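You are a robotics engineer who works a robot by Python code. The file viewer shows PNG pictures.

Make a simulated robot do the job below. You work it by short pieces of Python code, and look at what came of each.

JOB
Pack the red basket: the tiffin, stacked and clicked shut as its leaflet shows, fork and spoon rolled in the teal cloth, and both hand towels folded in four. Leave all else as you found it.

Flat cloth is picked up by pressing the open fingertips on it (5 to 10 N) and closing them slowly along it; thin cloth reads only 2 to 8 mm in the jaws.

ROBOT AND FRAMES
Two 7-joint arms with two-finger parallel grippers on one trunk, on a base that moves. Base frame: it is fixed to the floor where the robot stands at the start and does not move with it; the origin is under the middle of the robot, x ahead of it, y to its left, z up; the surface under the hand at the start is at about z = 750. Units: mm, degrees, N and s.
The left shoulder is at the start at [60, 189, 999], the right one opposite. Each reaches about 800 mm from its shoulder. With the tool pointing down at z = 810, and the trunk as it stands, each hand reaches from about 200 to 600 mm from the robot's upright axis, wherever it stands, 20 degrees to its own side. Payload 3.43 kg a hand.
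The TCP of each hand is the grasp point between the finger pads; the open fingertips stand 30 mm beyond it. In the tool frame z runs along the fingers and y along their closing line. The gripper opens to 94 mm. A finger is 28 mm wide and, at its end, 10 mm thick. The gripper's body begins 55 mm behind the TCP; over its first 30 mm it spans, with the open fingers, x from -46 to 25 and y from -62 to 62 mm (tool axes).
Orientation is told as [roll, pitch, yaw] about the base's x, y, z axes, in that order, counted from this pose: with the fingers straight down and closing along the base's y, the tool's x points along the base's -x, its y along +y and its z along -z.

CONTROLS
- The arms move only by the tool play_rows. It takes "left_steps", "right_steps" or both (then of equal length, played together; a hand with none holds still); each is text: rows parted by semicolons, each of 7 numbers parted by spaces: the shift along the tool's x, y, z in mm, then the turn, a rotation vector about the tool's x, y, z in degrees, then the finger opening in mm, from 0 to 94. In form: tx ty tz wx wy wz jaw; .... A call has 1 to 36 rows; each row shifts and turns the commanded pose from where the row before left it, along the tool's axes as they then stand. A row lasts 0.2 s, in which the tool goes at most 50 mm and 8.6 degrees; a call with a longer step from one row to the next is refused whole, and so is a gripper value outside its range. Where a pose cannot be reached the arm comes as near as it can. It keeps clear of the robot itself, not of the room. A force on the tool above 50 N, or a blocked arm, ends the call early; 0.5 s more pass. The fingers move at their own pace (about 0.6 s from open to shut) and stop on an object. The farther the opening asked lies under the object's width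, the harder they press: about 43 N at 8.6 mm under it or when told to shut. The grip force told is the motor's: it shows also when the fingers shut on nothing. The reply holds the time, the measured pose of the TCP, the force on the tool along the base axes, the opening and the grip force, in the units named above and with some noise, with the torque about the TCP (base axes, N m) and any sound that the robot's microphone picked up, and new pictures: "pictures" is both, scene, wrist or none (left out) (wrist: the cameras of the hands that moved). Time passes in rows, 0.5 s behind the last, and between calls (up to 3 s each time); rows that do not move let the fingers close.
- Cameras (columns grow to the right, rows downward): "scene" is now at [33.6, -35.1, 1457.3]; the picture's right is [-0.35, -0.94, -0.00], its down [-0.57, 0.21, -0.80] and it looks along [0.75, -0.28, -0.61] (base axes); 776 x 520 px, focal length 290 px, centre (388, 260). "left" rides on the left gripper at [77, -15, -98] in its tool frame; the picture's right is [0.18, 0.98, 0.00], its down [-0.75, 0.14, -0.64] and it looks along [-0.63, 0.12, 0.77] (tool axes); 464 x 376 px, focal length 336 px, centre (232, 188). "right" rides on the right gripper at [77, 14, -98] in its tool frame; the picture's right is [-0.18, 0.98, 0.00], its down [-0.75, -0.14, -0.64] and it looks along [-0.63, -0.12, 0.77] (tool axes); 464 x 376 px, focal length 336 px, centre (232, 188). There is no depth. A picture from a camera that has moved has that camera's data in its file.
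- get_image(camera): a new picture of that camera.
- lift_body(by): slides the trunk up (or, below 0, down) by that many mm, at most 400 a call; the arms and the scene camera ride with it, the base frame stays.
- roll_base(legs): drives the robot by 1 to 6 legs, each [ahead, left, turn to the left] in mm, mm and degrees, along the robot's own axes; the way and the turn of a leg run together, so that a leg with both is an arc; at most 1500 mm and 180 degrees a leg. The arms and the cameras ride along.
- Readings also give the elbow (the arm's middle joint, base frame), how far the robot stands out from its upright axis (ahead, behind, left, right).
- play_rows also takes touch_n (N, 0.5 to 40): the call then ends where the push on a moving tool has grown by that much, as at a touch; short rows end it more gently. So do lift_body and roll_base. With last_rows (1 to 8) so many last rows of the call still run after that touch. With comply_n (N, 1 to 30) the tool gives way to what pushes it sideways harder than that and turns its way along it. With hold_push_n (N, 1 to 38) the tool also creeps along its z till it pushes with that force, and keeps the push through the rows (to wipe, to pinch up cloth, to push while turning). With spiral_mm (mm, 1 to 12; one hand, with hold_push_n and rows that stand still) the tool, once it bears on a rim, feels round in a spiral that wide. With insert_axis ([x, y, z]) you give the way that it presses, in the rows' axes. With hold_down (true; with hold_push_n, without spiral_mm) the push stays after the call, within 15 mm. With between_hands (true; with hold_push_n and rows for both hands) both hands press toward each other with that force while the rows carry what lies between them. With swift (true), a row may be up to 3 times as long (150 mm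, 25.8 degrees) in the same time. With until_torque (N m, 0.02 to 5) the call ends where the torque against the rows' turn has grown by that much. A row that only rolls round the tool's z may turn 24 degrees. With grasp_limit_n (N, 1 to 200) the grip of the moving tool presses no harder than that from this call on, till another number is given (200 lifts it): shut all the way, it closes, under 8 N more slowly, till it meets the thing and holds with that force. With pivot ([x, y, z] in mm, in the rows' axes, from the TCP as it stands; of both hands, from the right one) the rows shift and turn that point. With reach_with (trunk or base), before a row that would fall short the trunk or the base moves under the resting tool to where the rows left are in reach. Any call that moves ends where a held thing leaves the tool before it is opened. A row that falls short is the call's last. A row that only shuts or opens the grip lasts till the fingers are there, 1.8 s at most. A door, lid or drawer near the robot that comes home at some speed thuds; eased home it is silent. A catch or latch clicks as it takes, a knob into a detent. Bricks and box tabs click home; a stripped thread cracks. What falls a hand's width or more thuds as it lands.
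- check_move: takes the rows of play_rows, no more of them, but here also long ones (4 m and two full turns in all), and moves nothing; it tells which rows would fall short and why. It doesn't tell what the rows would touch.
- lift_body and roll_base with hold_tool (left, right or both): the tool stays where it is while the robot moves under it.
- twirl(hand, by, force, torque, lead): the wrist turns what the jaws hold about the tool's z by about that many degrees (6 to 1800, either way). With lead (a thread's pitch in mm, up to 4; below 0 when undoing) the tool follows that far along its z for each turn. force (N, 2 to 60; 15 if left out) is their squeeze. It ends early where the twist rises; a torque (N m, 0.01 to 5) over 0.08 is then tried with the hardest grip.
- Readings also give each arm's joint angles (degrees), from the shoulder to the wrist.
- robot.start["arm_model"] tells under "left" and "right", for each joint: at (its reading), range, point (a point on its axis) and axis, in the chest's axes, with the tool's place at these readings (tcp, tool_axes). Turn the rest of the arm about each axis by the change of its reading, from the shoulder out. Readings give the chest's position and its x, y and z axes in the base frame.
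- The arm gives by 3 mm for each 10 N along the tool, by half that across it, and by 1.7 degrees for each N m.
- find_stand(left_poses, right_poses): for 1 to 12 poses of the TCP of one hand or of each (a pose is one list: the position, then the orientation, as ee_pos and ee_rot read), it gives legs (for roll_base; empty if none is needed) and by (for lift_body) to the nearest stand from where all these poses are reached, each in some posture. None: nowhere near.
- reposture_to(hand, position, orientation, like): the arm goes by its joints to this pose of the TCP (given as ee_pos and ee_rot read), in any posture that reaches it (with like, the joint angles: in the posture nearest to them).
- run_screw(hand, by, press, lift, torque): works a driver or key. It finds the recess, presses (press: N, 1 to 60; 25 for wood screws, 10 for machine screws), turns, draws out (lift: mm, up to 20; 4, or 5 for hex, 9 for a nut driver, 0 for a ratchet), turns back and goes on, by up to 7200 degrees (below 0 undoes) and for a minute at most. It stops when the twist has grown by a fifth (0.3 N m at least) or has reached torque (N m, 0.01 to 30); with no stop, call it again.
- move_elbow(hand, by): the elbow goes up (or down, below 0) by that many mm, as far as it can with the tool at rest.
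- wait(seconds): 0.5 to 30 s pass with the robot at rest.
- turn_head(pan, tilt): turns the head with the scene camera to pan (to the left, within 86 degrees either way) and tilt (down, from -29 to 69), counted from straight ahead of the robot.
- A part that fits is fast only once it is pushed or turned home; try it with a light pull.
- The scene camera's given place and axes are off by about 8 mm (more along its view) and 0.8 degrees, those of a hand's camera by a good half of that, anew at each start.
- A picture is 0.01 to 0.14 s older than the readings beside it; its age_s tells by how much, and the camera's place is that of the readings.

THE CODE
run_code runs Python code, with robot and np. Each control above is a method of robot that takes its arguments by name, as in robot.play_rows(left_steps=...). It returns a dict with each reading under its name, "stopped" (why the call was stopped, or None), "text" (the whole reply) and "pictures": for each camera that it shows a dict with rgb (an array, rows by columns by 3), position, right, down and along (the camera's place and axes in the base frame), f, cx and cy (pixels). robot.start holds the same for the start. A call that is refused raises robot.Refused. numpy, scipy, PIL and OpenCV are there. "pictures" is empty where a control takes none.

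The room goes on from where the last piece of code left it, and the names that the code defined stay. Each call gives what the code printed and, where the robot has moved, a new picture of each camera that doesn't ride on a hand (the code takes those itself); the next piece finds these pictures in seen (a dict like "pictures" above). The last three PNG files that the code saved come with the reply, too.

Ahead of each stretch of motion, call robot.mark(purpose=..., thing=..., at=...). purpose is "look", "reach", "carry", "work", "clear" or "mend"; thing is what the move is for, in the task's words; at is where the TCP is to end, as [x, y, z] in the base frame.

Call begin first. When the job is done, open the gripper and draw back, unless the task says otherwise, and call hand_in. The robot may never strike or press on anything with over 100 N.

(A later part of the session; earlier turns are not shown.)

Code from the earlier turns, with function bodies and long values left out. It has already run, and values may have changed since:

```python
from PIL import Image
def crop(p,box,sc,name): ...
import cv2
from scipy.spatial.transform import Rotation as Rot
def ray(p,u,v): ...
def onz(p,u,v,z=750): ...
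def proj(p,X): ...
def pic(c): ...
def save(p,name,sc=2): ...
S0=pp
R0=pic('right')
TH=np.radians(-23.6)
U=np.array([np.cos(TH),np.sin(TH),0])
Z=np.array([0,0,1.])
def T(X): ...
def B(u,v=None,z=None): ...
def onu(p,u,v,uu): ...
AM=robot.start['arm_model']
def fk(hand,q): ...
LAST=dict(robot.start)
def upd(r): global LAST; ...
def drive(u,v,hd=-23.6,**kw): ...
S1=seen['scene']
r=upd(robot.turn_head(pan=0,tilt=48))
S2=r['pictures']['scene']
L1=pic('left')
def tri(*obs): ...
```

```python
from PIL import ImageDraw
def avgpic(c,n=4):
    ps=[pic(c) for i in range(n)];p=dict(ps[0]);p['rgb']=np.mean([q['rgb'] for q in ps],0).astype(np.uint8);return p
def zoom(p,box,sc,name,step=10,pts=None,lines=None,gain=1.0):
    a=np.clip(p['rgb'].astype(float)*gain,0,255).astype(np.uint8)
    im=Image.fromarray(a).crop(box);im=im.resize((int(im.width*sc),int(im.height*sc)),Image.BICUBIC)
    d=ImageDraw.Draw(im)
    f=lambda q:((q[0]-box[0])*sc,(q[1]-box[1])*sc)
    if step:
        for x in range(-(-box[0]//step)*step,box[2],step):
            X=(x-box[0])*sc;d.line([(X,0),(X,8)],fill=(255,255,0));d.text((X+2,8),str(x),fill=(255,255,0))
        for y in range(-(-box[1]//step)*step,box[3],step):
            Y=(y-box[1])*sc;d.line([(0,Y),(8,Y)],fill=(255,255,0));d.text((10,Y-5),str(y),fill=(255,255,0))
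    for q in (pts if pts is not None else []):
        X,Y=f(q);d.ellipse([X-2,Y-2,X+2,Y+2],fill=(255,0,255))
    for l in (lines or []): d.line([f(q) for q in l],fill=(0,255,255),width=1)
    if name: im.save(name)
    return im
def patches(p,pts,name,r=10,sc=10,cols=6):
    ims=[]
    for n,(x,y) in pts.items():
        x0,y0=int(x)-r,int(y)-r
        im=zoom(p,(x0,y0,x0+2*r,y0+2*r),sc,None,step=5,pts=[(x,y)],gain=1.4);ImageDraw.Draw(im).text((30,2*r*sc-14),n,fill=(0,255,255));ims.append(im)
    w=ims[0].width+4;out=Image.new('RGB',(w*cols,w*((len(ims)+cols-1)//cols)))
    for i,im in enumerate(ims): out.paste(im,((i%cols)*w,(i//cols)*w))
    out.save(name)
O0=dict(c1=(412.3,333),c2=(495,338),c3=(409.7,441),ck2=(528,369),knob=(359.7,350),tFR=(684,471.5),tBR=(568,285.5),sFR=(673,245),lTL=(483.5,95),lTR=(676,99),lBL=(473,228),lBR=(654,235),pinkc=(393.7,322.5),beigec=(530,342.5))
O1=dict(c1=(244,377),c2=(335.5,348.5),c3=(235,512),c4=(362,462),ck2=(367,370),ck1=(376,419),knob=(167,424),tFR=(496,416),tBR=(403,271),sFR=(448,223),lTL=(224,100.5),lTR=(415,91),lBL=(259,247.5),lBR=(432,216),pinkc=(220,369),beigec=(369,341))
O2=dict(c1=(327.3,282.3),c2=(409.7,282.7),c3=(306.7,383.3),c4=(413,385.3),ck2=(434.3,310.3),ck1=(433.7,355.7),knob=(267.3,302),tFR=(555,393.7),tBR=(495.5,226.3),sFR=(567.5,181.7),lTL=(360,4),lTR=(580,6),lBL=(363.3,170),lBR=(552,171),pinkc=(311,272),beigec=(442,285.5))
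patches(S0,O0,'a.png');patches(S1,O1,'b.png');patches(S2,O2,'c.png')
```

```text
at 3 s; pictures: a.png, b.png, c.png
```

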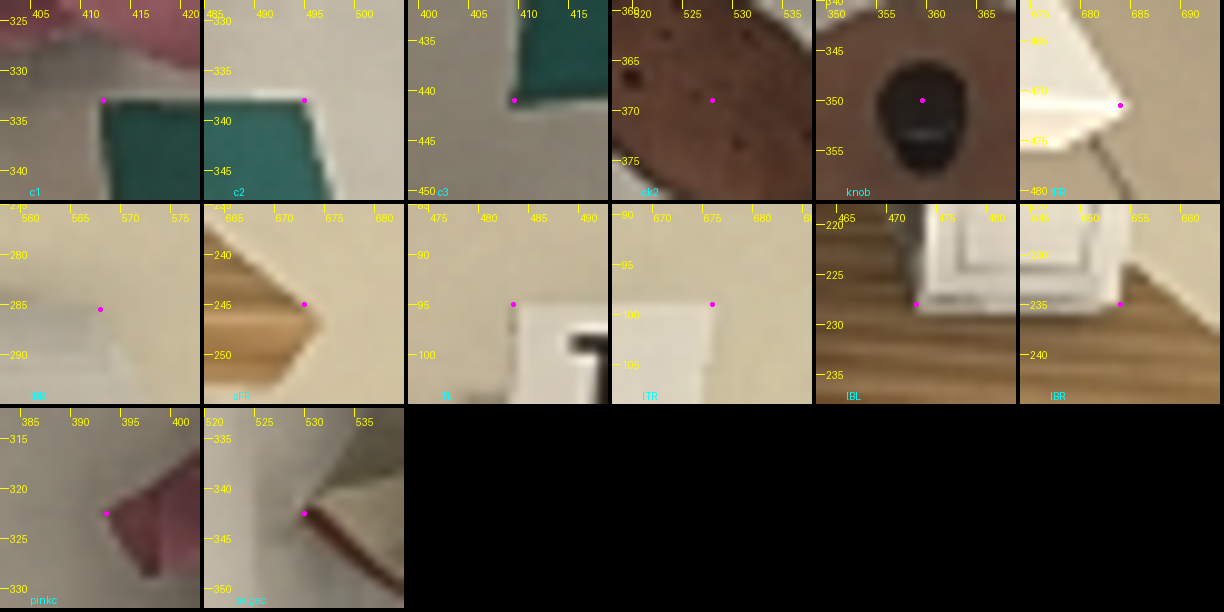

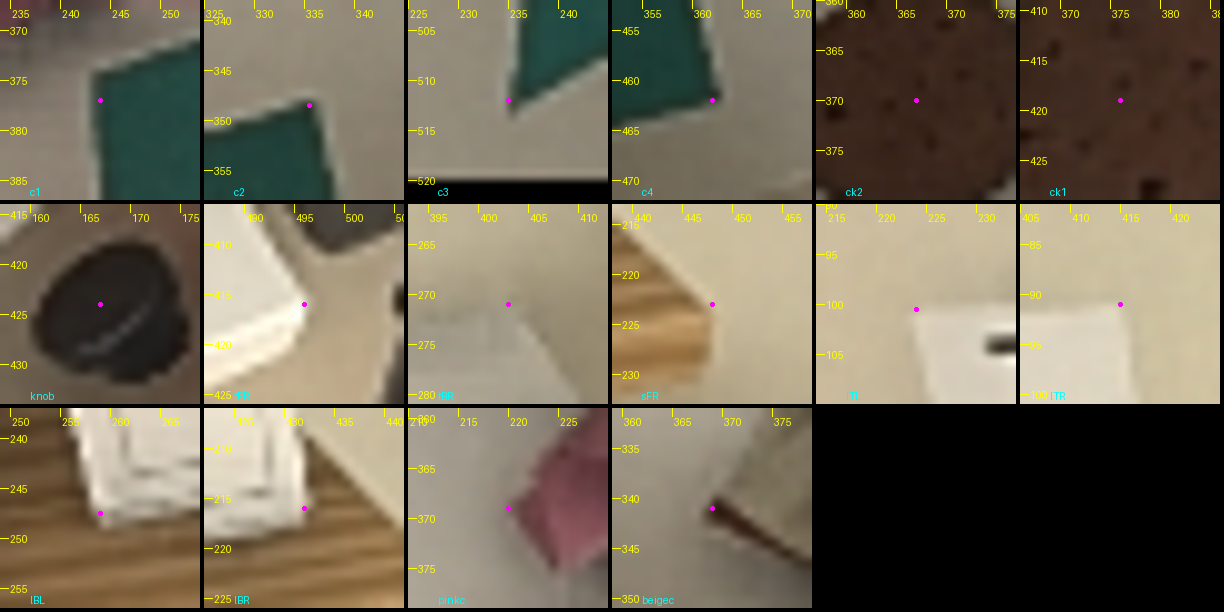

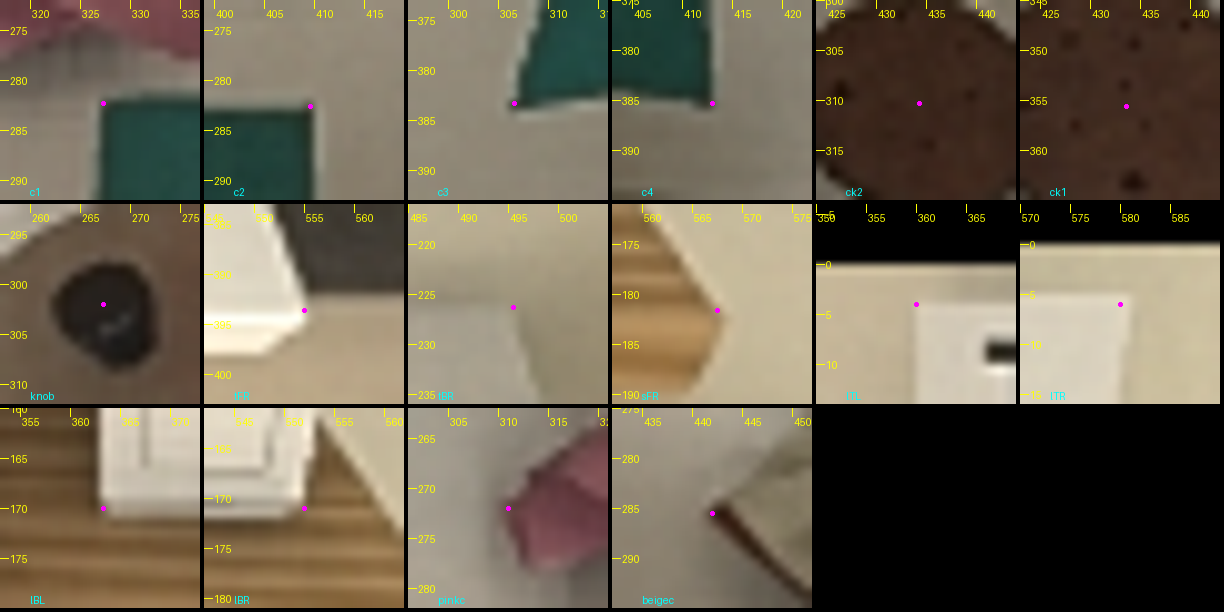

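```python
from scipy.optimize import least_squares
O0.update(c1=(412,333),c2=(495.2,333+5),c3=(409.8,441.8),ck2=(528,368.7),knob=(359.5,349.7),tFR=(684.7,471.7),tBR=(568.3,285.3),sFR=(674.8,246.6),lTL=(483.9,95),lTR=(676.3,99.2),lBL=(473.5,229),lBR=(654.2,236),pinkc=(393.6,322.3),beigec=(529.8,342.2))
O1.update(c1=(243,374.2),c2=(336,347.6),c3=(235.3,513.3),c4=(363,461.7),knob=(166.7,423.7),tFR=(496.7,416.2),tBR=(402.7,271),sFR=(448.2,224),lTL=(223.7,100.7),lTR=(415.6,91),lBL=(259,249),lBR=(432.4,217.4),pinkc=(220,369),beigec=(368.3,340.7))
O2.update(c1=(327,282),c2=(410,282.5),c3=(306.6,384),c4=(413,386),knob=(267.2,301.8),tFR=(555.6,393.8),tBR=(495.2,226),sFR=(568.4,182.3),lTL=(360,4),lTR=(581,5.3),lBL=(363,171),lBR=(552,172),pinkc=(310.7,272),beigec=(441.7,285))
def blob(p,uv,r=40,thr=25):
    a=cv2.GaussianBlur(p['rgb'],(3,3),0).astype(float);m=((a[...,0]-a[...,1])/(a.sum(-1)+1)>0.085).astype(np.uint8)
    m=cv2.morphologyEx(m,cv2.MORPH_CLOSE,np.ones((5,5),np.uint8))
    n,l=cv2.connectedComponents(m);k=l[int(uv[1]),int(uv[0])];ys,xs=np.nonzero(l==k);return (xs.mean()+.5,ys.mean()+.5),len(xs)
for p,O in((S0,O0),(S1,O1),(S2,O2)):
    for k in('ck1','ck2'):
        if k in O: b=blob(p,O[k]);print(k,O[k],b)
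OL=dict(c1=(125.7,170.7),knob=(304,127),pinkc=(183.5,206))
OR=dict(ck1=(336,75),ck2=(257.7,217.5))
def corr(p,x):
    q=dict(p);Rc=np.array([p['right'],p['down'],p['along']]).T
    u_,_,vt=np.linalg.svd(Rc);Rc=u_@vt
    R2=Rc@Rot.from_rotvec(np.radians(x[:3])).as_matrix()
    q['position']=np.array(p['position'])+Rc@x[3:6];q['right'],q['down'],q['along']=R2.T;return q
views=[('s',S0,O0),('s',S1,O1),('s',S2,O2),('l',L1,OL),('r',R0,OR)]
names=sorted(set(k for _,_,O in views for k in O))
def ba(views,names,extra=None):
    X0=np.array([tri(*[(p,*O[k]) for _,p,O in views if k in O])[0] if sum(k in O for _,p,O in views)>2 else onz([p for _,p,O in views if k in O][0],*[O[k] for _,p,O in views if k in O][0],730) for k in names])
    def f(x):
        C=dict(s=x[:6],l=x[6:12],r=x[12:18]);X=dict(zip(names,x[19:].reshape(-1,3)));res=[]
        for c,p,O in views:
            q=corr(p,C[c])
            for k,uv in O.items(): res+=list((proj(q,X[k])-uv)/(0.5 if c=='s' else 1.5))
        res+=list(x[:6]/[.6,.6,.6,5,5,8])+list(x[6:12]/[.4,.4,.4,3,3,4])+list(x[12:18]/[.4,.4,.4,3,3,4])
        for k in('c1','c2','c3','c4'): res.append((X[k][2]-x[18]-2)/1.5)
        for k in('tFR','tBR'): res.append((X[k][2]-x[18])/1.5)
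        for k in('ck1','ck2'): res.append((X[k][2]-x[18]-7)/3)
        if extra: res+=extra(x,X)
        return np.array(res)
    s=least_squares(f,np.r_[np.zeros(18),740,X0.ravel()],loss='soft_l1')
    return s,dict(zip(names,s.x[19:].reshape(-1,3)))
s,X=ba(views,names)
print(np.round(s.x[:19],2).tolist(),s.cost,len(s.fun))
for k in names: print(k,T(X[k]))
print(s.fun)
```

```text
ck2 (528, 368.7) ((np.float64(527.8401826484019), np.float64(369.03881278538813)), 438)
ck1 (376, 419) ((np.float64(376.44682422451996), np.float64(419.89290989660265)), 677)
ck2 (367, 370) ((np.float64(366.8053097345133), np.float64(370.2853982300885)), 452)
ck1 (433.7, 355.7) ((np.float64(433.56666666666666), np.float64(356.0171171171171)), 555)
ck2 (434.3, 310.3) ((np.float64(434.30555555555554), np.float64(310.59343434343435)), 396)
[-0.54, -0.79, -1.22, -2.56, -1.38, -26.02, 0.12, 0.05, -0.01, 0.95, -1.57, -1.44, -0.18, -0.27, 0.04, -4.78, 4.16, 5.82, 753.02] 16.55821580036161 128
beigec [ 583.2 -394.2  765.4]
c1 [593.5 -49.8 755. ]
c2 [ 597.8 -300.6  754.8]
c3 [292.9 -50.2 754.9]
c4 [ 296.1 -300.8  755. ]
ck1 [ 367.4 -352.9  760.9]
ck2 [ 497.7 -365.7  760.6]
knob [498.2  95.  785.8]
lBL [ 641.2 -176.8 1104.9]
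lBR [ 647.2 -595.4 1106.4]
lTL [ 795.4 -174.3 1367. ]
lTR [ 801.2 -594.2 1367.1]
pinkc [631.1   9.5 753.9]
sFR [ 613.8 -621.9 1101.6]
tBR [ 861.8 -615.7  753.3]
tFR [ 286.2 -628.9  752.7]
[ 0.1  0.2  0.4 -0.1  0.2 -0.1  0.1 -0.   0.1  0.9  0.6 -0.1 -1.   0.1  0.  -0.2 -0.   0.3 -0.1 -0.4 -0.1 -0.2  0.1  0.  -0.2  0.2 -0.  -0.1 -0.1  0.4 -0.
  0.1  0.  -0.1 -0.1  0.7 -0.3 -0.3  0.9  0.7  0.1 -0.6 -0.5 -0.5  2.6 -0.5 -0.1 -0.5 -0.1 -0.3 -0.4  0.7 -0.2  0.3  1.  -0.   0.5 -0.2 -0.   0.3  0.2 -0.5
 -0.3 -0.2 -0.4  0.2  0.4 -0.9 -0.   0.4 -0.7 -0.2 -0.3 -0.4 -0.4  0.5 -0.2  0.3 -0.   0.7  0.1 -0.   0.4 -0.1  0.4 -0.1 -0.8 -0.2 -1.  -0.1  0.1 -0.2  0.1
  0.1  0.3 -0.2 -0.3 -0.1 -0.2  0.4 -0.1 -0.2 -0.9 -1.3 -2.  -0.5 -0.3 -3.3  0.3  0.1 -0.   0.3 -0.5 -0.4 -0.4 -0.7  0.1 -1.6  1.4  1.5  0.  -0.1 -0.1 -0.
 -0.2  0.2  0.3  0.2]
at 3 s; pictures: none, as the robot has not moved
```

```python
CAL=dict(scene=s.x[:6].copy(),left=np.zeros(6),right=np.zeros(6))
R0T=np.diag([-1.,1,-1])
def Rof(rpy): return Rot.from_euler('xyz',rpy,degrees=True).as_matrix()@R0T
def pose(h,r=None):
    r=r or LAST; return np.array(r[h+'_ee_pos'],float),Rof(r[h+'_ee_rot'])
def cs(p): return corr(p,CAL['scene'])
def circ(c,r,n=48):
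    t=np.linspace(0,2*np.pi,n+1);return np.array([B(c[0]+r*np.cos(a),c[1]+r*np.sin(a),c[2]) for a in t])
S2a=avgpic('scene',6)
P,R=pose('left')
def fing(P,R,g=94):
    L=[]
    for sg in(-1,1):
        L.append([P+R@np.array(q) for q in[(-14,sg*g/2,30),(14,sg*g/2,30),(14,sg*(g/2+10),30),(-14,sg*(g/2+10),30),(-14,sg*g/2,30)]])
    return L
zoom(cs(S2a),(220,210,330,330),9,'a.png',lines=[proj(cs(S2a),l) for l in fing(P,R)],gain=1.5)
zoom(cs(S2a),(375,220,545,360),7,'b.png',gain=1.5)
zoom(L1,(0,0,464,376),2.5,'c.png',step=20,lines=[proj(L1,l) for l in fing(P,R)])
```

```text
at 3 s; pictures: a.png, b.png, c.png
```

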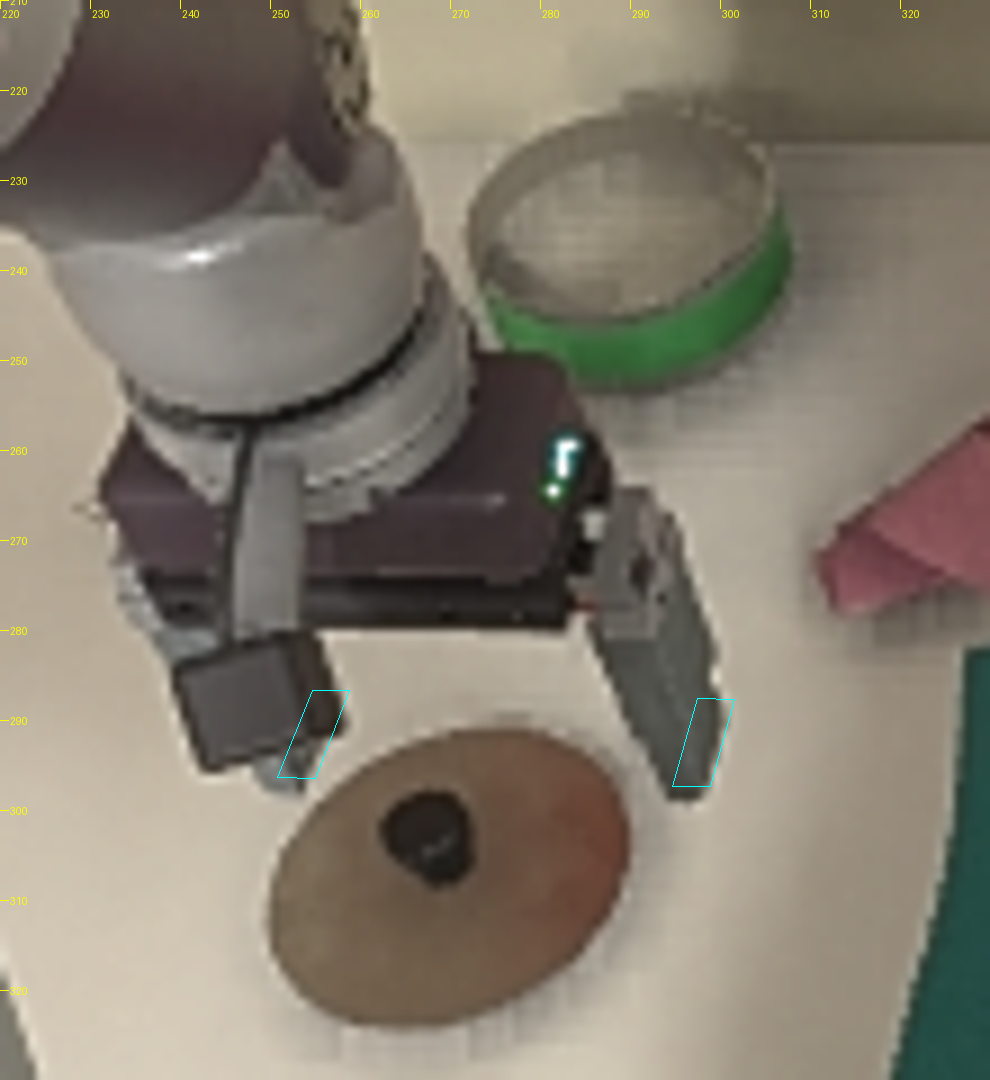

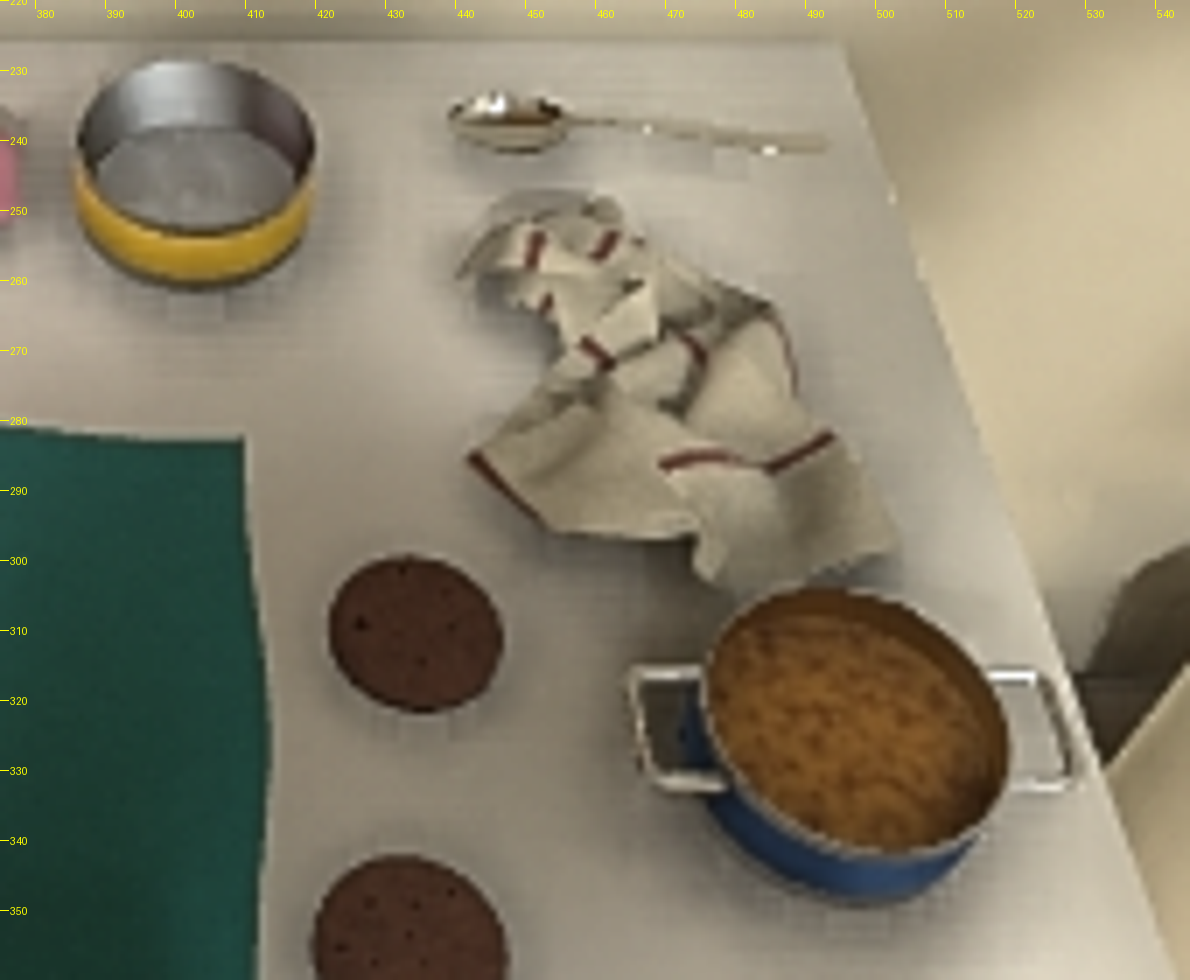

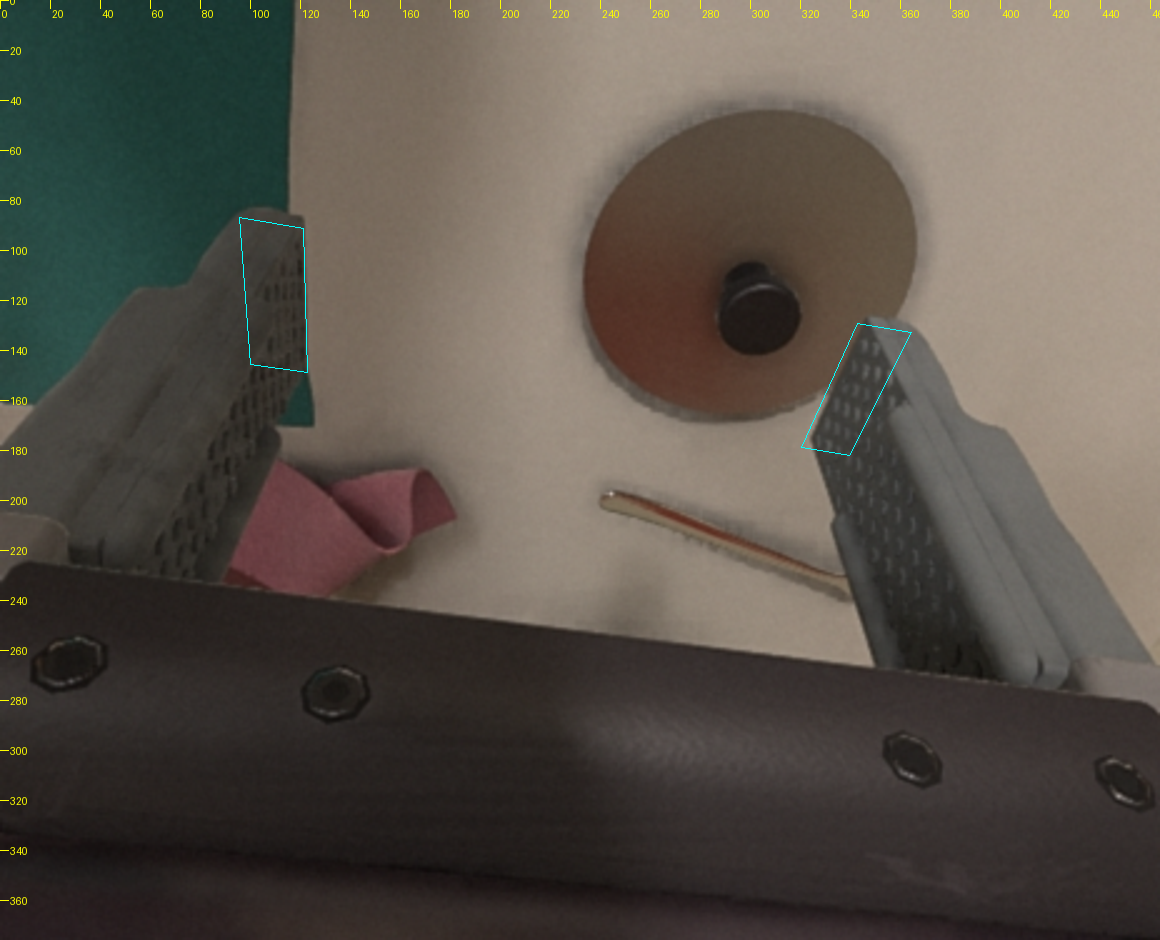

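```python
ZT=753
def zp(pts,org,sc): return [(org[0]+x/sc,org[1]+y/sc) for x,y in pts]
def fitc(p,pts,z,r=None):
    Q=np.array([T(onz(p,*q,z)) for q in pts])[:,:2]
    if r is None:
        s_=least_squares(lambda x:np.linalg.norm(Q-x[:2],axis=1)-x[2],np.r_[Q.mean(0),50])
    else: s_=least_squares(lambda x:np.linalg.norm(Q-x[:2],axis=1)-r,Q.mean(0))
    return s_.x,round(float(np.std(s_.fun)),2)
g=zp([(468,225),(500,160),(580,118),(660,110),(740,135),(775,190),(750,255),(680,305),(590,320),(510,295)],(220,210),9)
y=zp([(78,145),(110,85),(195,59),(280,85),(316,145),(280,208),(197,234),(110,205)],(375,220),7)
b=zp([(702,690),(740,615),(825,588),(930,617),(1000,695),(1012,760),(970,835),(890,857),(790,825),(725,762)],(375,220),7)
c2=cs(S2a)
for h in(35,40,45,50,55):
    print(h,fitc(c2,g,ZT+h),fitc(c2,y,ZT+h),fitc(c2,b,ZT+h))
print('bottom y',T(onz(c2,*zp([(197,288)],(375,220),7)[0],ZT+2)),'bottom g',T(onz(c2,*zp([(610,392)],(220,210),9)[0],ZT+2)),'b',T(onz(c2,*zp([(860,905)],(375,220),7)[0],ZT+2)))
lid=zp([(584,285),(620,180),(700,122),(775,109),(870,145),(917,240),(890,325),(800,400),(720,415),(630,380)],(0,0),2.5)
print('lid',fitc(L1,lid,ZT+8),fitc(c2,zp([(268,915),(320,810),(420,745),(520,728),(600,770),(631,840),(590,940),(500,1010),(400,1027),(300,985)],(220,210),9),ZT+8))
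print('ck',fitc(R0,zp([(557,170),(590,85),(690,38),(770,80),(650,261),(580,230),(720,245)],(0,0),2),ZT+7),fitc(R0,zp([(434,438),(460,392),(520,374),(575,392),(596,436),(570,479),(470,485)],(0,0),2),ZT+7))
zoom(R0,(0,20,220,240),5,'a.png');zoom(cs(S0),(345,262,400,315),16,'b.png',gain=1.6,step=5)
```

```text
35 (array([767.4, 101.4,  56.7]), 1.61) (array([ 744.5, -280.1,   56.8]), 0.98) (array([ 450. , -522.1,   56. ]), 0.66)
40 (array([762.2,  98.8,  56.3]), 1.6) (array([ 739.4, -279.8,   56.3]), 0.97) (array([ 447.1, -520.1,   55.6]), 0.66)
45 (array([757. ,  96.2,  55.9]), 1.59) (array([ 734.4, -279.6,   55.9]), 0.97) (array([ 444.3, -518. ,   55.2]), 0.65)
50 (array([751.7,  93.6,  55.5]), 1.58) (array([ 729.3, -279.3,   55.5]), 0.96) (array([ 441.4, -516. ,   54.8]), 0.65)
55 (array([746.5,  91. ,  55.1]), 1.56) (array([ 724.2, -279. ,   55.1]), 0.95) (array([ 438.5, -513.9,   54.4]), 0.64)
bottom y [ 682.9 -281.1  755. ] bottom g [705.7  98.6 755. ] b [ 390.9 -519.4  755. ]
lid (array([502. ,  94. ,  55.1]), 0.42) (array([496.8,  93. ,  54. ]), 0.72)
ck (array([ 362.9, -346.8,   35.9]), 0.84) (array([ 493.3, -359.9,   36. ]), 0.78)
at 3 s; pictures: a.png, b.png
```

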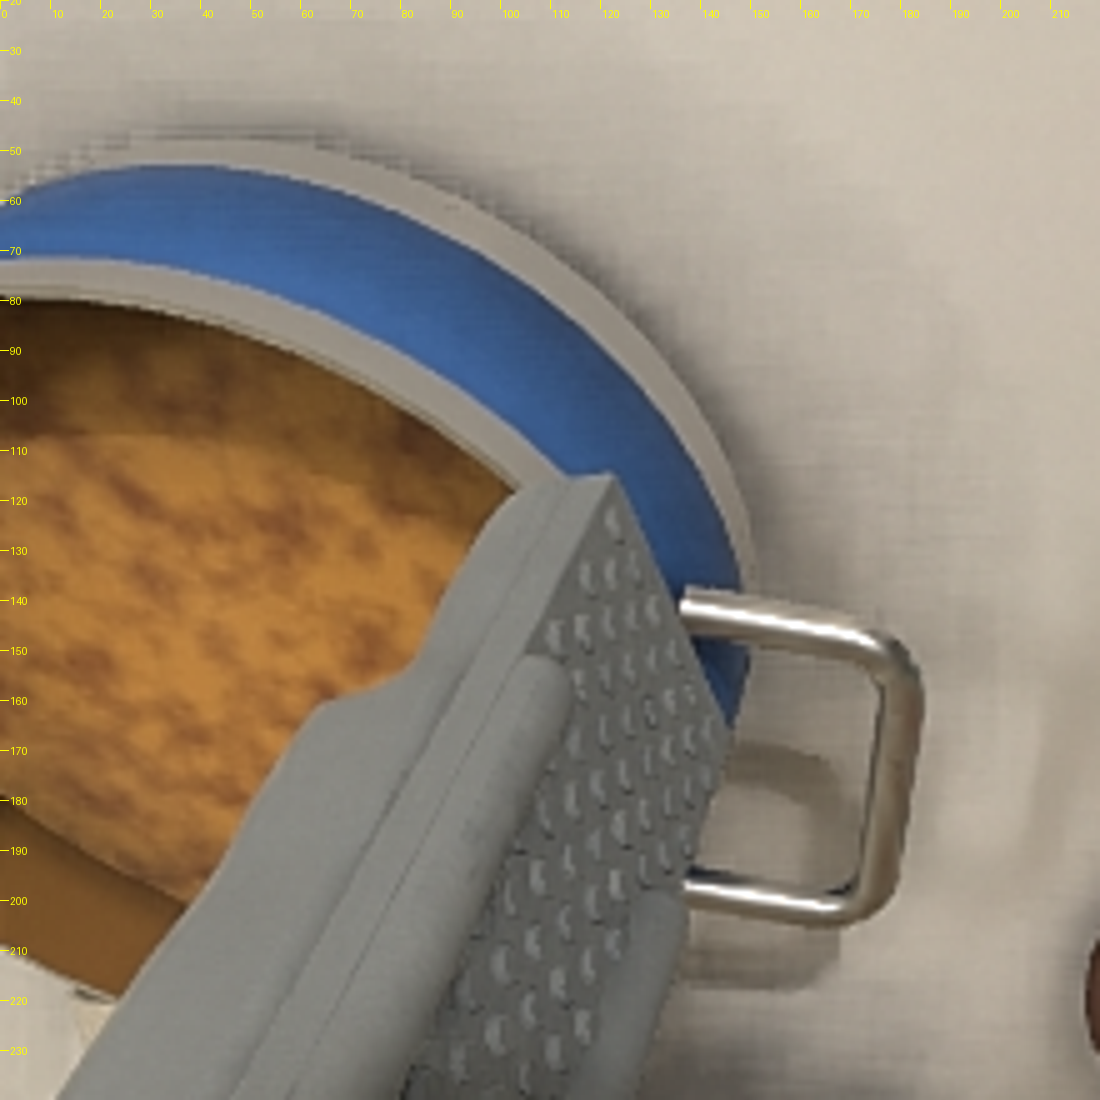

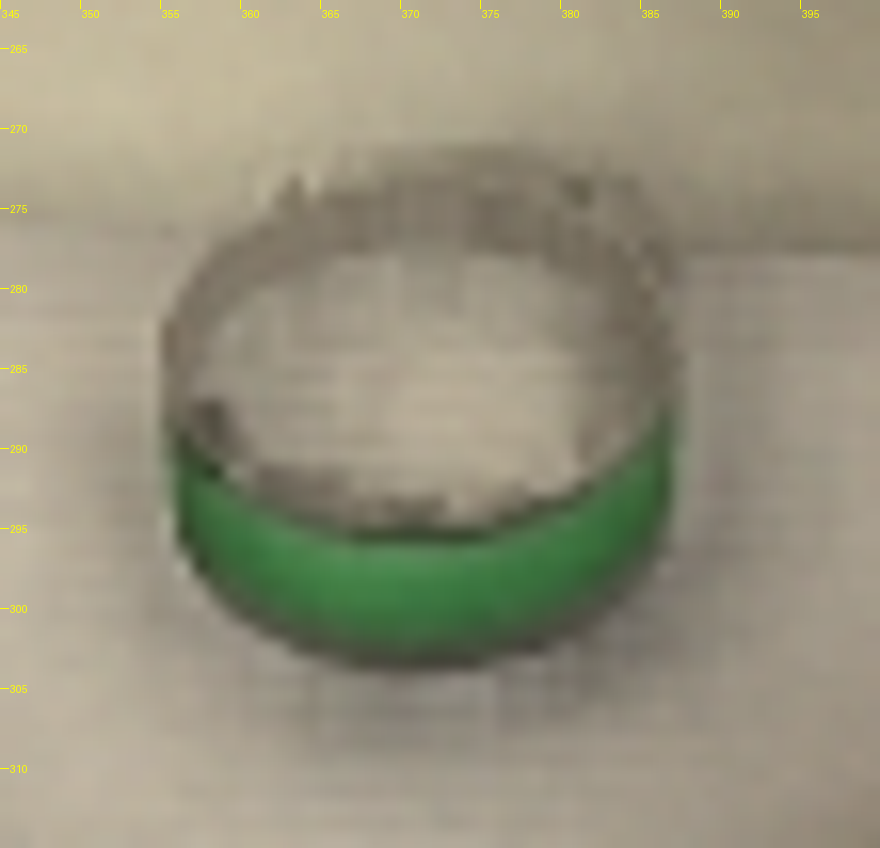

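```python
from scipy.interpolate import PchipInterpolator
from scipy.spatial.transform import Slerp
def ori(yaw=0,pitch=0,roll=0,spin=0):
    return (Rot.from_euler('z',np.degrees(TH)+yaw,degrees=True)*Rot.from_euler('y',-pitch,degrees=True)*Rot.from_euler('x',roll,degrees=True)*Rot.from_euler('z',spin,degrees=True)).as_matrix()@R0T
def rpy(R): return Rot.from_matrix(R@R0T).as_euler('xyz',degrees=True)
JAW=dict(left=94.,right=94.)
def W(u,v,z,R=None,j=None): return (B(u,v,z),R,j)
def prep(h,wps,start=None):
    P,R=start or pose(h);Ps=[P];Rs=[R];Js=[JAW[h]]
    for p,r,j in wps:
        Ps.append(np.array(p,float));Rs.append(Rs[-1] if r is None else r);Js.append(Js[-1] if j is None else j)
    return np.array(Ps),Rs,np.array(Js,float)
def ang(A,B_): return np.degrees(Rot.from_matrix(A.T@B_).magnitude())
def plan(paths,v=40,w=7,ease=True,lin=False,start=None):
    D={h:prep(h,wp,(start or {}).get(h)) for h,wp in paths.items()}
    n=len(next(iter(D.values()))[0])-1
    vs=np.broadcast_to(v,n)
    c=[max(0.3,max(max(np.linalg.norm(P[i+1]-P[i])/vs[i],ang(R[i],R[i+1])/w) for P,R,J in D.values())) for i in range(n)]
    s_=np.r_[0,np.cumsum(c)];N=int(np.ceil(s_[-1]-1e-6))+(1 if ease and s_[-1]>1.5 else 0)
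    while True:
        if ease and N>=3: st=np.r_[0.5,np.ones(N-2),0.5]
        else: st=np.ones(N)
        t=np.clip(np.r_[0,np.cumsum(st)]/st.sum()*s_[-1],0,s_[-1]);out={};ok=True
        for h,(P,R,J) in D.items():
            pp=(np.array([np.interp(t,s_,T(P)[:,k]) for k in range(3)]).T if lin or n==1 else PchipInterpolator(s_,T(P))(t))
            pp=np.array([B(q) for q in pp])
            rr=Slerp(s_,Rot.from_matrix(R))(t).as_matrix();jj=np.interp(t,s_,J);rows=[]
            for i in range(N):
                d=rr[i].T@(pp[i+1]-pp[i]);ww=Rot.from_matrix(rr[i].T@rr[i+1]).as_rotvec(degrees=True)
                if np.linalg.norm(d)>49.5 or np.linalg.norm(ww)>8.5: ok=False
                rows.append(list(d)+list(ww)+[jj[i+1]])
            out[h]=rows
        if ok: return out
        N+=1
def txt(rows): return '; '.join(' '.join('%.3f'%x for x in r) for r in rows)
def rep(r,hs=('left','right')):
    for h in hs:
        P,R=pose(h,r)
        print(h,'uvz',T(P),'rot',np.round(np.array(r[h+'_ee_rot'])-[0,0,np.degrees(TH)],1),'F',T(r[h+'_ft_force']),'Tq',np.round(T(r[h+'_ft_torque']),2).tolist(),'gap',r[h+'_finger_gap'],'grip',r[h+'_gripper_force'],'q',r[h+'_joint angles'],'elb',T(r[h+'_elbow']))
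    known=set(k for k in robot.start)|{'mean'}
    for l in r['text'].split('\n'):
        if l.split(':')[0] not in known: print('  >>',l)
    if r['stopped']: print('STOPPED',r['stopped'])
def play(rows,quiet=False,**kw):
    n=len(next(iter(rows.values())))
    for i in range(0,n,36):
        r=upd(robot.play_rows(**{h+'_steps':txt(x[i:i+36]) for h,x in rows.items()},**kw))
        for h,x in rows.items(): JAW[h]=x[i:i+36][-1][6]
        if r['stopped']: break
    if not quiet: rep(r,list(rows))
    return r
def chk(rows):
    r=robot.check_move(**{h+'_steps':txt(x[:36]) for h,x in rows.items()});print(len(next(iter(rows.values()))),'rows:',r['text']);return r
def go(paths,v=40,w=7,ease=True,lin=False,tail=None,**kw):
    rows=plan(paths,v,w,ease,lin)
    if tail:
        for h in rows:
            t=tail[h] if isinstance(tail,dict) else tail
            rows[h]+=[[0]*6+[rows[h][-1][6] if j is None else j] for j in t]
    return play(rows,**kw)
def mark(purpose,thing,at): robot.mark(purpose=purpose,thing=thing,at=[float(x) for x in B(*at)])
def tip(u,v,z,R,j=None,off=(0,0,30)): return (B(u,v,z)-R@np.array(off,float),R,j)
Rg=ori(0,30)
r=chk(plan({'left':[tip(690,41,850,Rg,40),tip(760,41,815,Rg,40),tip(764,41,789,Rg,40)]}));print(r)
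r=chk(plan({'left':[tip(690,41,850,Rg,40),tip(764,41,789,Rg,40),tip(500,0,850,Rg,40),tip(444-39,-518-39,850,ori(-45,30),40)]}))
```

```text
10 rows: every row is in reach
{'stopped': None, 'text': 'every row is in reach', 'every row is in reach': '', 'pictures': {}}
36 rows: every row is in reach
at 3 s; pictures: scene
```

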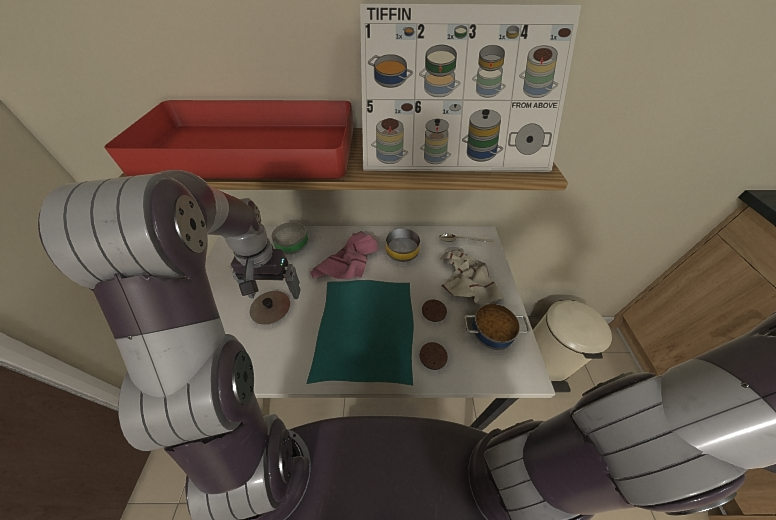

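```python
def chest():
    return np.array(LAST['chest position'],float),np.array(LAST['chest axes'],float).T
def armpts(h,P,R,q3,ch=None):
    C,A=ch or chest();sh=C+A@np.array([59.2,189.5 if h=='left' else -188.1,0.4]);Wc=P-205*R[:,2]
    d=Wc-sh;rr=np.hypot(d[0],d[1]);e=np.array([d[0],d[1],0])/rr;tz=d[2]
    rot=lambda a,v:np.array([v[0]*np.cos(a)+v[1]*np.sin(a),-v[0]*np.sin(a)+v[1]*np.cos(a)])
    a1=np.array([0,158.8]);a2=rot(np.radians(q3),[34.6,158.8]);A1=a1+a2;A2=np.array([-34.8,270.3])
    l1,l2=np.linalg.norm(A1),np.linalg.norm(A2);D=min(np.hypot(rr,tz),l1+l2-.01)
    al=np.arccos(np.clip((l1*l1+D*D-l2*l2)/(2*l1*D),-1,1));ph=np.arctan2(rr,tz)-al
    q2=ph-np.arctan2(A1[0],A1[1]);E=rot(q2,A1);f=np.array([rr,tz])-E;qq=np.arctan2(f[0],f[1])-np.arctan2(A2[0],A2[1])
    J5=E+rot(qq,[-34.8,86.4]);F=lambda p:sh+e*p[0]+Z*p[1]
    return [F(rot(q2,a1)),F(E),F(J5),Wc,P-135*R[:,2],P-60*R[:,2]],np.hypot(rr,tz)
BOXES=[((612,-625,1083),(880,345,1103)),((622,-150,1100),(870,325,1175)),((640,-596,1100),(880,-174,1200)),((700,-596,1200),(880,-174,1370)),((868,-2000,0),(2000,2000,2500))]
def clear(h,P,R,q3s=(0,15,30),ch=None):
    m=1e9
    for q3 in q3s:
        pts,D=armpts(h,P,R,q3,ch);pts=T(np.array(pts))
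        for (a,b,r) in[(0,1,60),(1,2,55),(2,3,45),(3,4,45),(4,5,46)]:
            Q=pts[a]+np.linspace(0,1,12)[:,None]*(pts[b]-pts[a])
            for lo,hi in BOXES: m=min(m,np.linalg.norm(np.maximum(0,np.maximum(lo-Q,Q-hi)),axis=1).min()-r)
    return m,D
def integ(h,rows,start=None):
    P,R=start or pose(h);o=[]
    for r in rows:
        P=P+R@np.array(r[:3]);R=R@Rot.from_rotvec(r[3:6],degrees=True).as_matrix();o.append((P,R))
    return o
def clr(rows,start=None,ch=None,q3s=(0,15,30)):
    for h,x in rows.items():
        c=np.array([clear(h,P,R,q3s,ch) for P,R in integ(h,x,(start or {}).get(h))]);print(h,'clear min %.0f at row %d of %d, end %.0f; wrist dist max %.0f'%(c[:,0].min(),c[:,0].argmin(),len(c),c[-1,0],c[:,1].max()))
print(T(np.array(armpts('left',*pose('left'),1.7)[0])),T(LAST['left_elbow']))
for pit in(25,30,35,40):
    Rg=ori(0,pit);print(pit)
    clr(plan({'left':[tip(620,38,835,Rg,40),tip(745,41,818,Rg,40),tip(760,41,790,Rg,40),tip(760,41,810,Rg,40),tip(600,41,825,Rg,40)]}))
```

```text
[[ 160.8  -45.6 1149.7]
 [ 245.9  -24.3 1286.6]
 [ 329.6   -3.4 1251.6]
 [ 457.9   28.7 1123.8]
 [ 458.4   28.7 1053.8]
 [ 458.9   28.7  978.8]] [ 245.   -23.8 1287. ]
25
left clear min -16 at row 12 of 17, end 75; wrist dist max 558
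30
left clear min -4 at row 12 of 18, end 94; wrist dist max 540
35
left clear min 9 at row 12 of 18, end 113; wrist dist max 523
40
left clear min 24 at row 13 of 19, end 130; wrist dist max 508
at 3 s; pictures: none, as the robot has not moved
```

```python
Rg=ori(0,38)
rows=plan({'left':[tip(560,35,840,ori(0,25),60),tip(670,40,820,Rg,36)]})
for q in(0,15,30): clr(rows,q3s=(q,)); clr(plan({'left':[tip(560,35,840,ori(0,25),60),tip(670,40,820,Rg,36),tip(745,41,815,Rg,40),tip(760,41,790,Rg,40)]}),q3s=(q,))
mark('reach','green tiffin tier',T(tip(670,40,820,Rg)[0]))
r=play(rows)
L2=avgpic('left',3);zoom(L2,(0,0,464,376),2.5,'a.png',step=20,lines=[proj(L2,circ((757,96,798),55)),proj(L2,circ((757,96,753),55))],gain=1.3)
```

```text
left clear min 70 at row 7 of 8, end 70; wrist dist max 425
left clear min 23 at row 8 of 10, end 32; wrist dist max 514
left clear min 71 at row 7 of 8, end 71; wrist dist max 425
left clear min 25 at row 8 of 10, end 34; wrist dist max 514
left clear min 71 at row 7 of 8, end 71; wrist dist max 425
left clear min 28 at row 8 of 10, end 38; wrist dist max 514
left uvz [651.9  40.1 842.9] rot [ -0.1 -37.9   0.2] F [-0. -2.  0.] Tq [0.2, -0.0, 0.18] gap 36.0 grip 0.0 q [13.3, 23.6, 39.2, 76.0, 64.4, 9.1, -74.6] elb [ 326.1   -6.9 1186. ]
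  >> left joints allow a turn about the tool's z of: [140.0, -290.0]
at 6 s; pictures: scene, a.png
```

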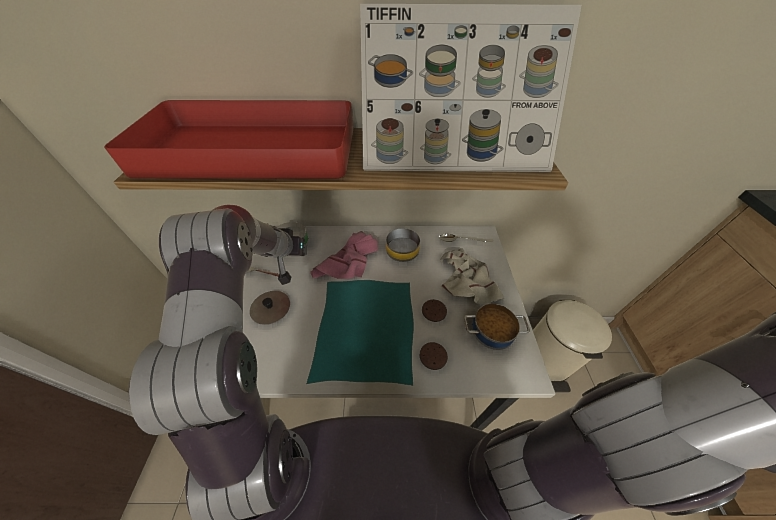

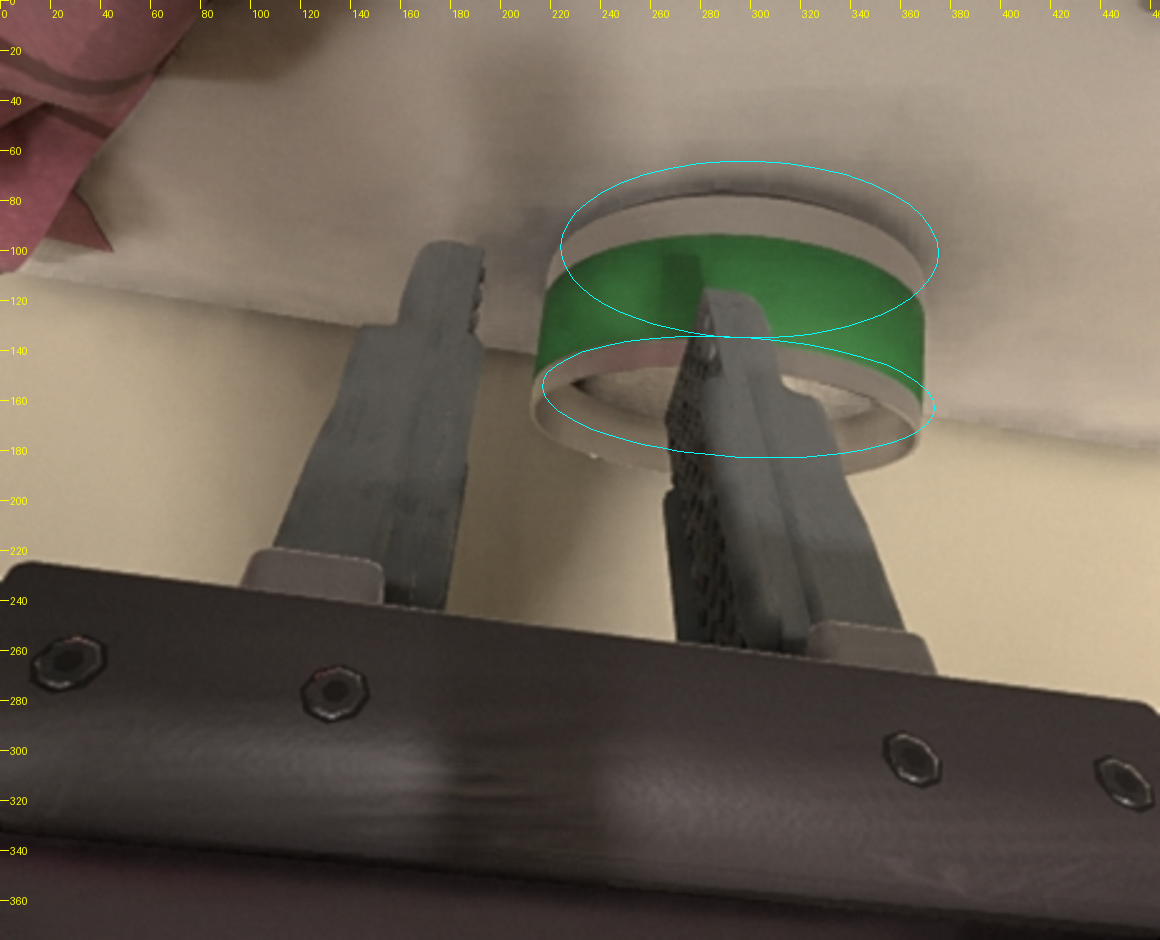

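```python
zoom(L2,(200,65,385,200),7,'a.png',step=10,gain=1.5)
```

```text
at 6 s; pictures: a.png
```

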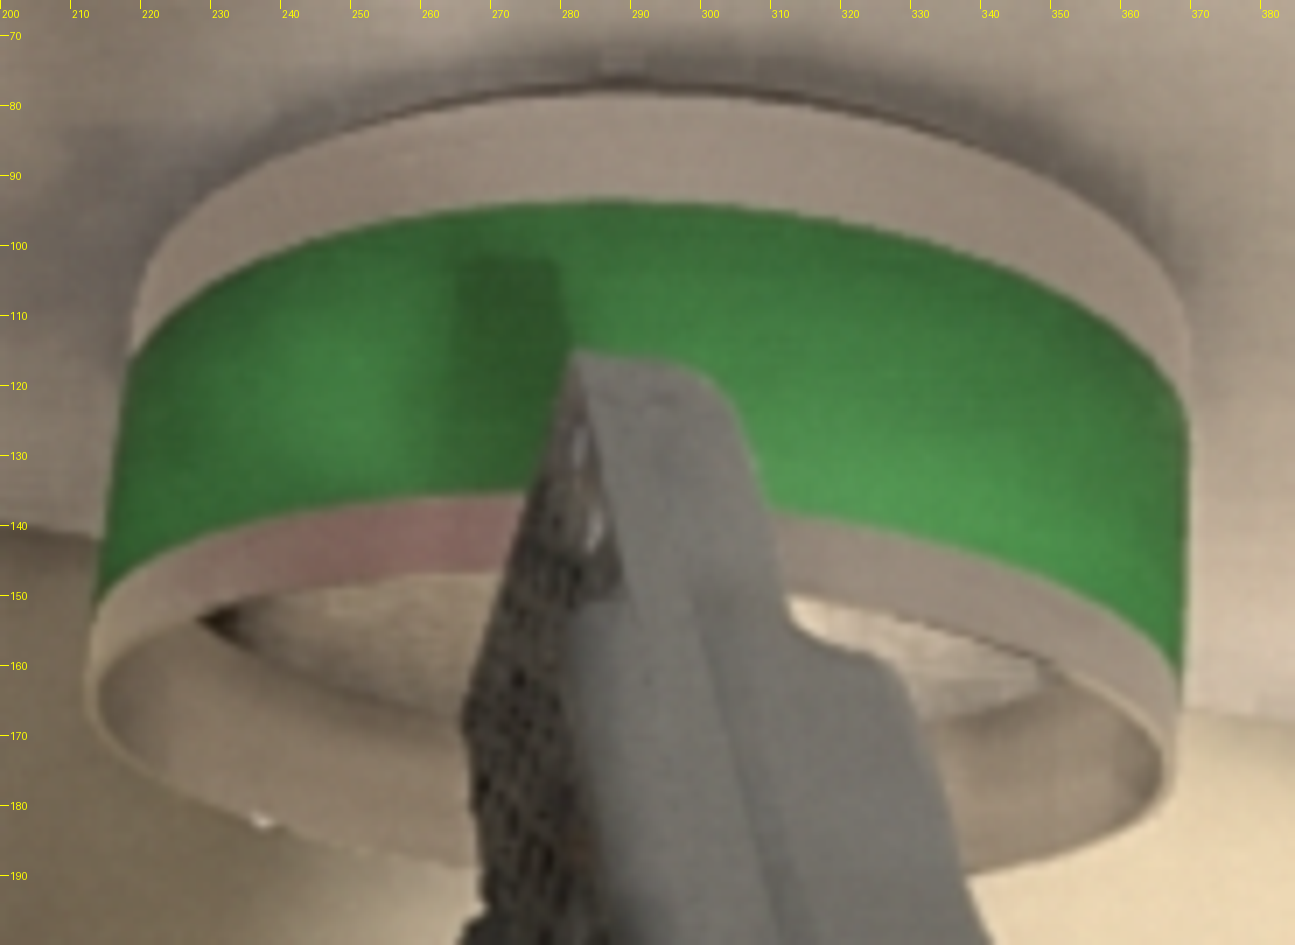

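```python
def cdist(p,c,r,pts):
    C=proj(p,circ(c,r,360));pts=np.array(pts);out=[]
    for q in pts:
        i=np.linalg.norm(C[:-1]-q,axis=1).argmin();t=C[i+1]-C[i-1 if i else -2];t/=np.linalg.norm(t);d=q-C[i];out.append(d[0]*t[1]-d[1]*t[0])
    return np.array(out)
def fit3(obs,x0,r):
    f=lambda x:np.concatenate([cdist(p,x[:3],r if r else x[3],pts) for p,pts in obs])
    s_=least_squares(f,np.array(x0,float),diff_step=1e-4);return s_.x,round(float(np.std(s_.fun)),2)
o=(200,65)
rim=zp([(86,700),(130,765),(262,828),(470,872),(980,878),(1090,850),(1170,785)],o,7)
rimin=zp([(98,690),(200,620),(300,588),(450,572),(850,602),(1050,665),(1163,755)],o,7)
bot=zp([(160,250),(250,175),(420,112),(630,93),(850,110),(1050,180),(1150,260)],o,7)
rice=zp([(215,630),(300,680),(450,718),(950,722),(1040,690)],o,7)
f=lambda x:np.r_[cdist(L2,x[:3],55,rim),cdist(L2,x[:3],53.5,rimin),cdist(L2,[x[0],x[1],x[3]],55,bot),cdist(L2,[x[0],x[1],x[4]],53,rice)]
s_=least_squares(f,[757,96,800,757,785],diff_step=1e-4);print(s_.x,s_.fun)
```

```text
[758.3  93.3 805.6 762.2 787.2] [ 0.5 -0.6 -1.3 -1.  -1.1 -0.9  0.8  0.1  0.5 -0.9 -1.2 -1.2 -0.2  0.1  0.8  0.6 -0.4 -0.3 -0.8  0.1  1.   1.1 -0.6 -0.4 -0.6  0.5]
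at 6 s; pictures: none, as the robot has not moved
```

```python
rows=plan({'left':[tip(725,39.5,823,Rg,26),tip(760,39.5,820,Rg,24),tip(766,39.5,799.5,Rg,24)]},v=[35,20,10])
clr(rows,q3s=(25,40))
mark('reach','green tiffin tier',T(tip(766,39.5,799.5,Rg)[0]))
r=play(rows)
L3=avgpic('left',2);zoom(L3,(0,0,464,376),2.5,'a.png',step=20,lines=[proj(L3,circ((758.3,93.3,805.6),55))],gain=1.3)
```

```text
left clear min 16 at row 3 of 7, end 28; wrist dist max 519
left uvz [746.9  39.3 825.3] rot [  0.  -38.1  -0.3] F [-0.3 -1.6  0. ] Tq [0.17, -0.02, 0.15] gap 24.1 grip 0.0 q [10.9, 57.3, 2.1, 70.9, 30.4, 13.9, -38.6] elb [ 394.3   -3.4 1135.9]
  >> left joints allow a turn about the tool's z of: [140.0, -210.0]
at 8 s; pictures: scene, a.png
```

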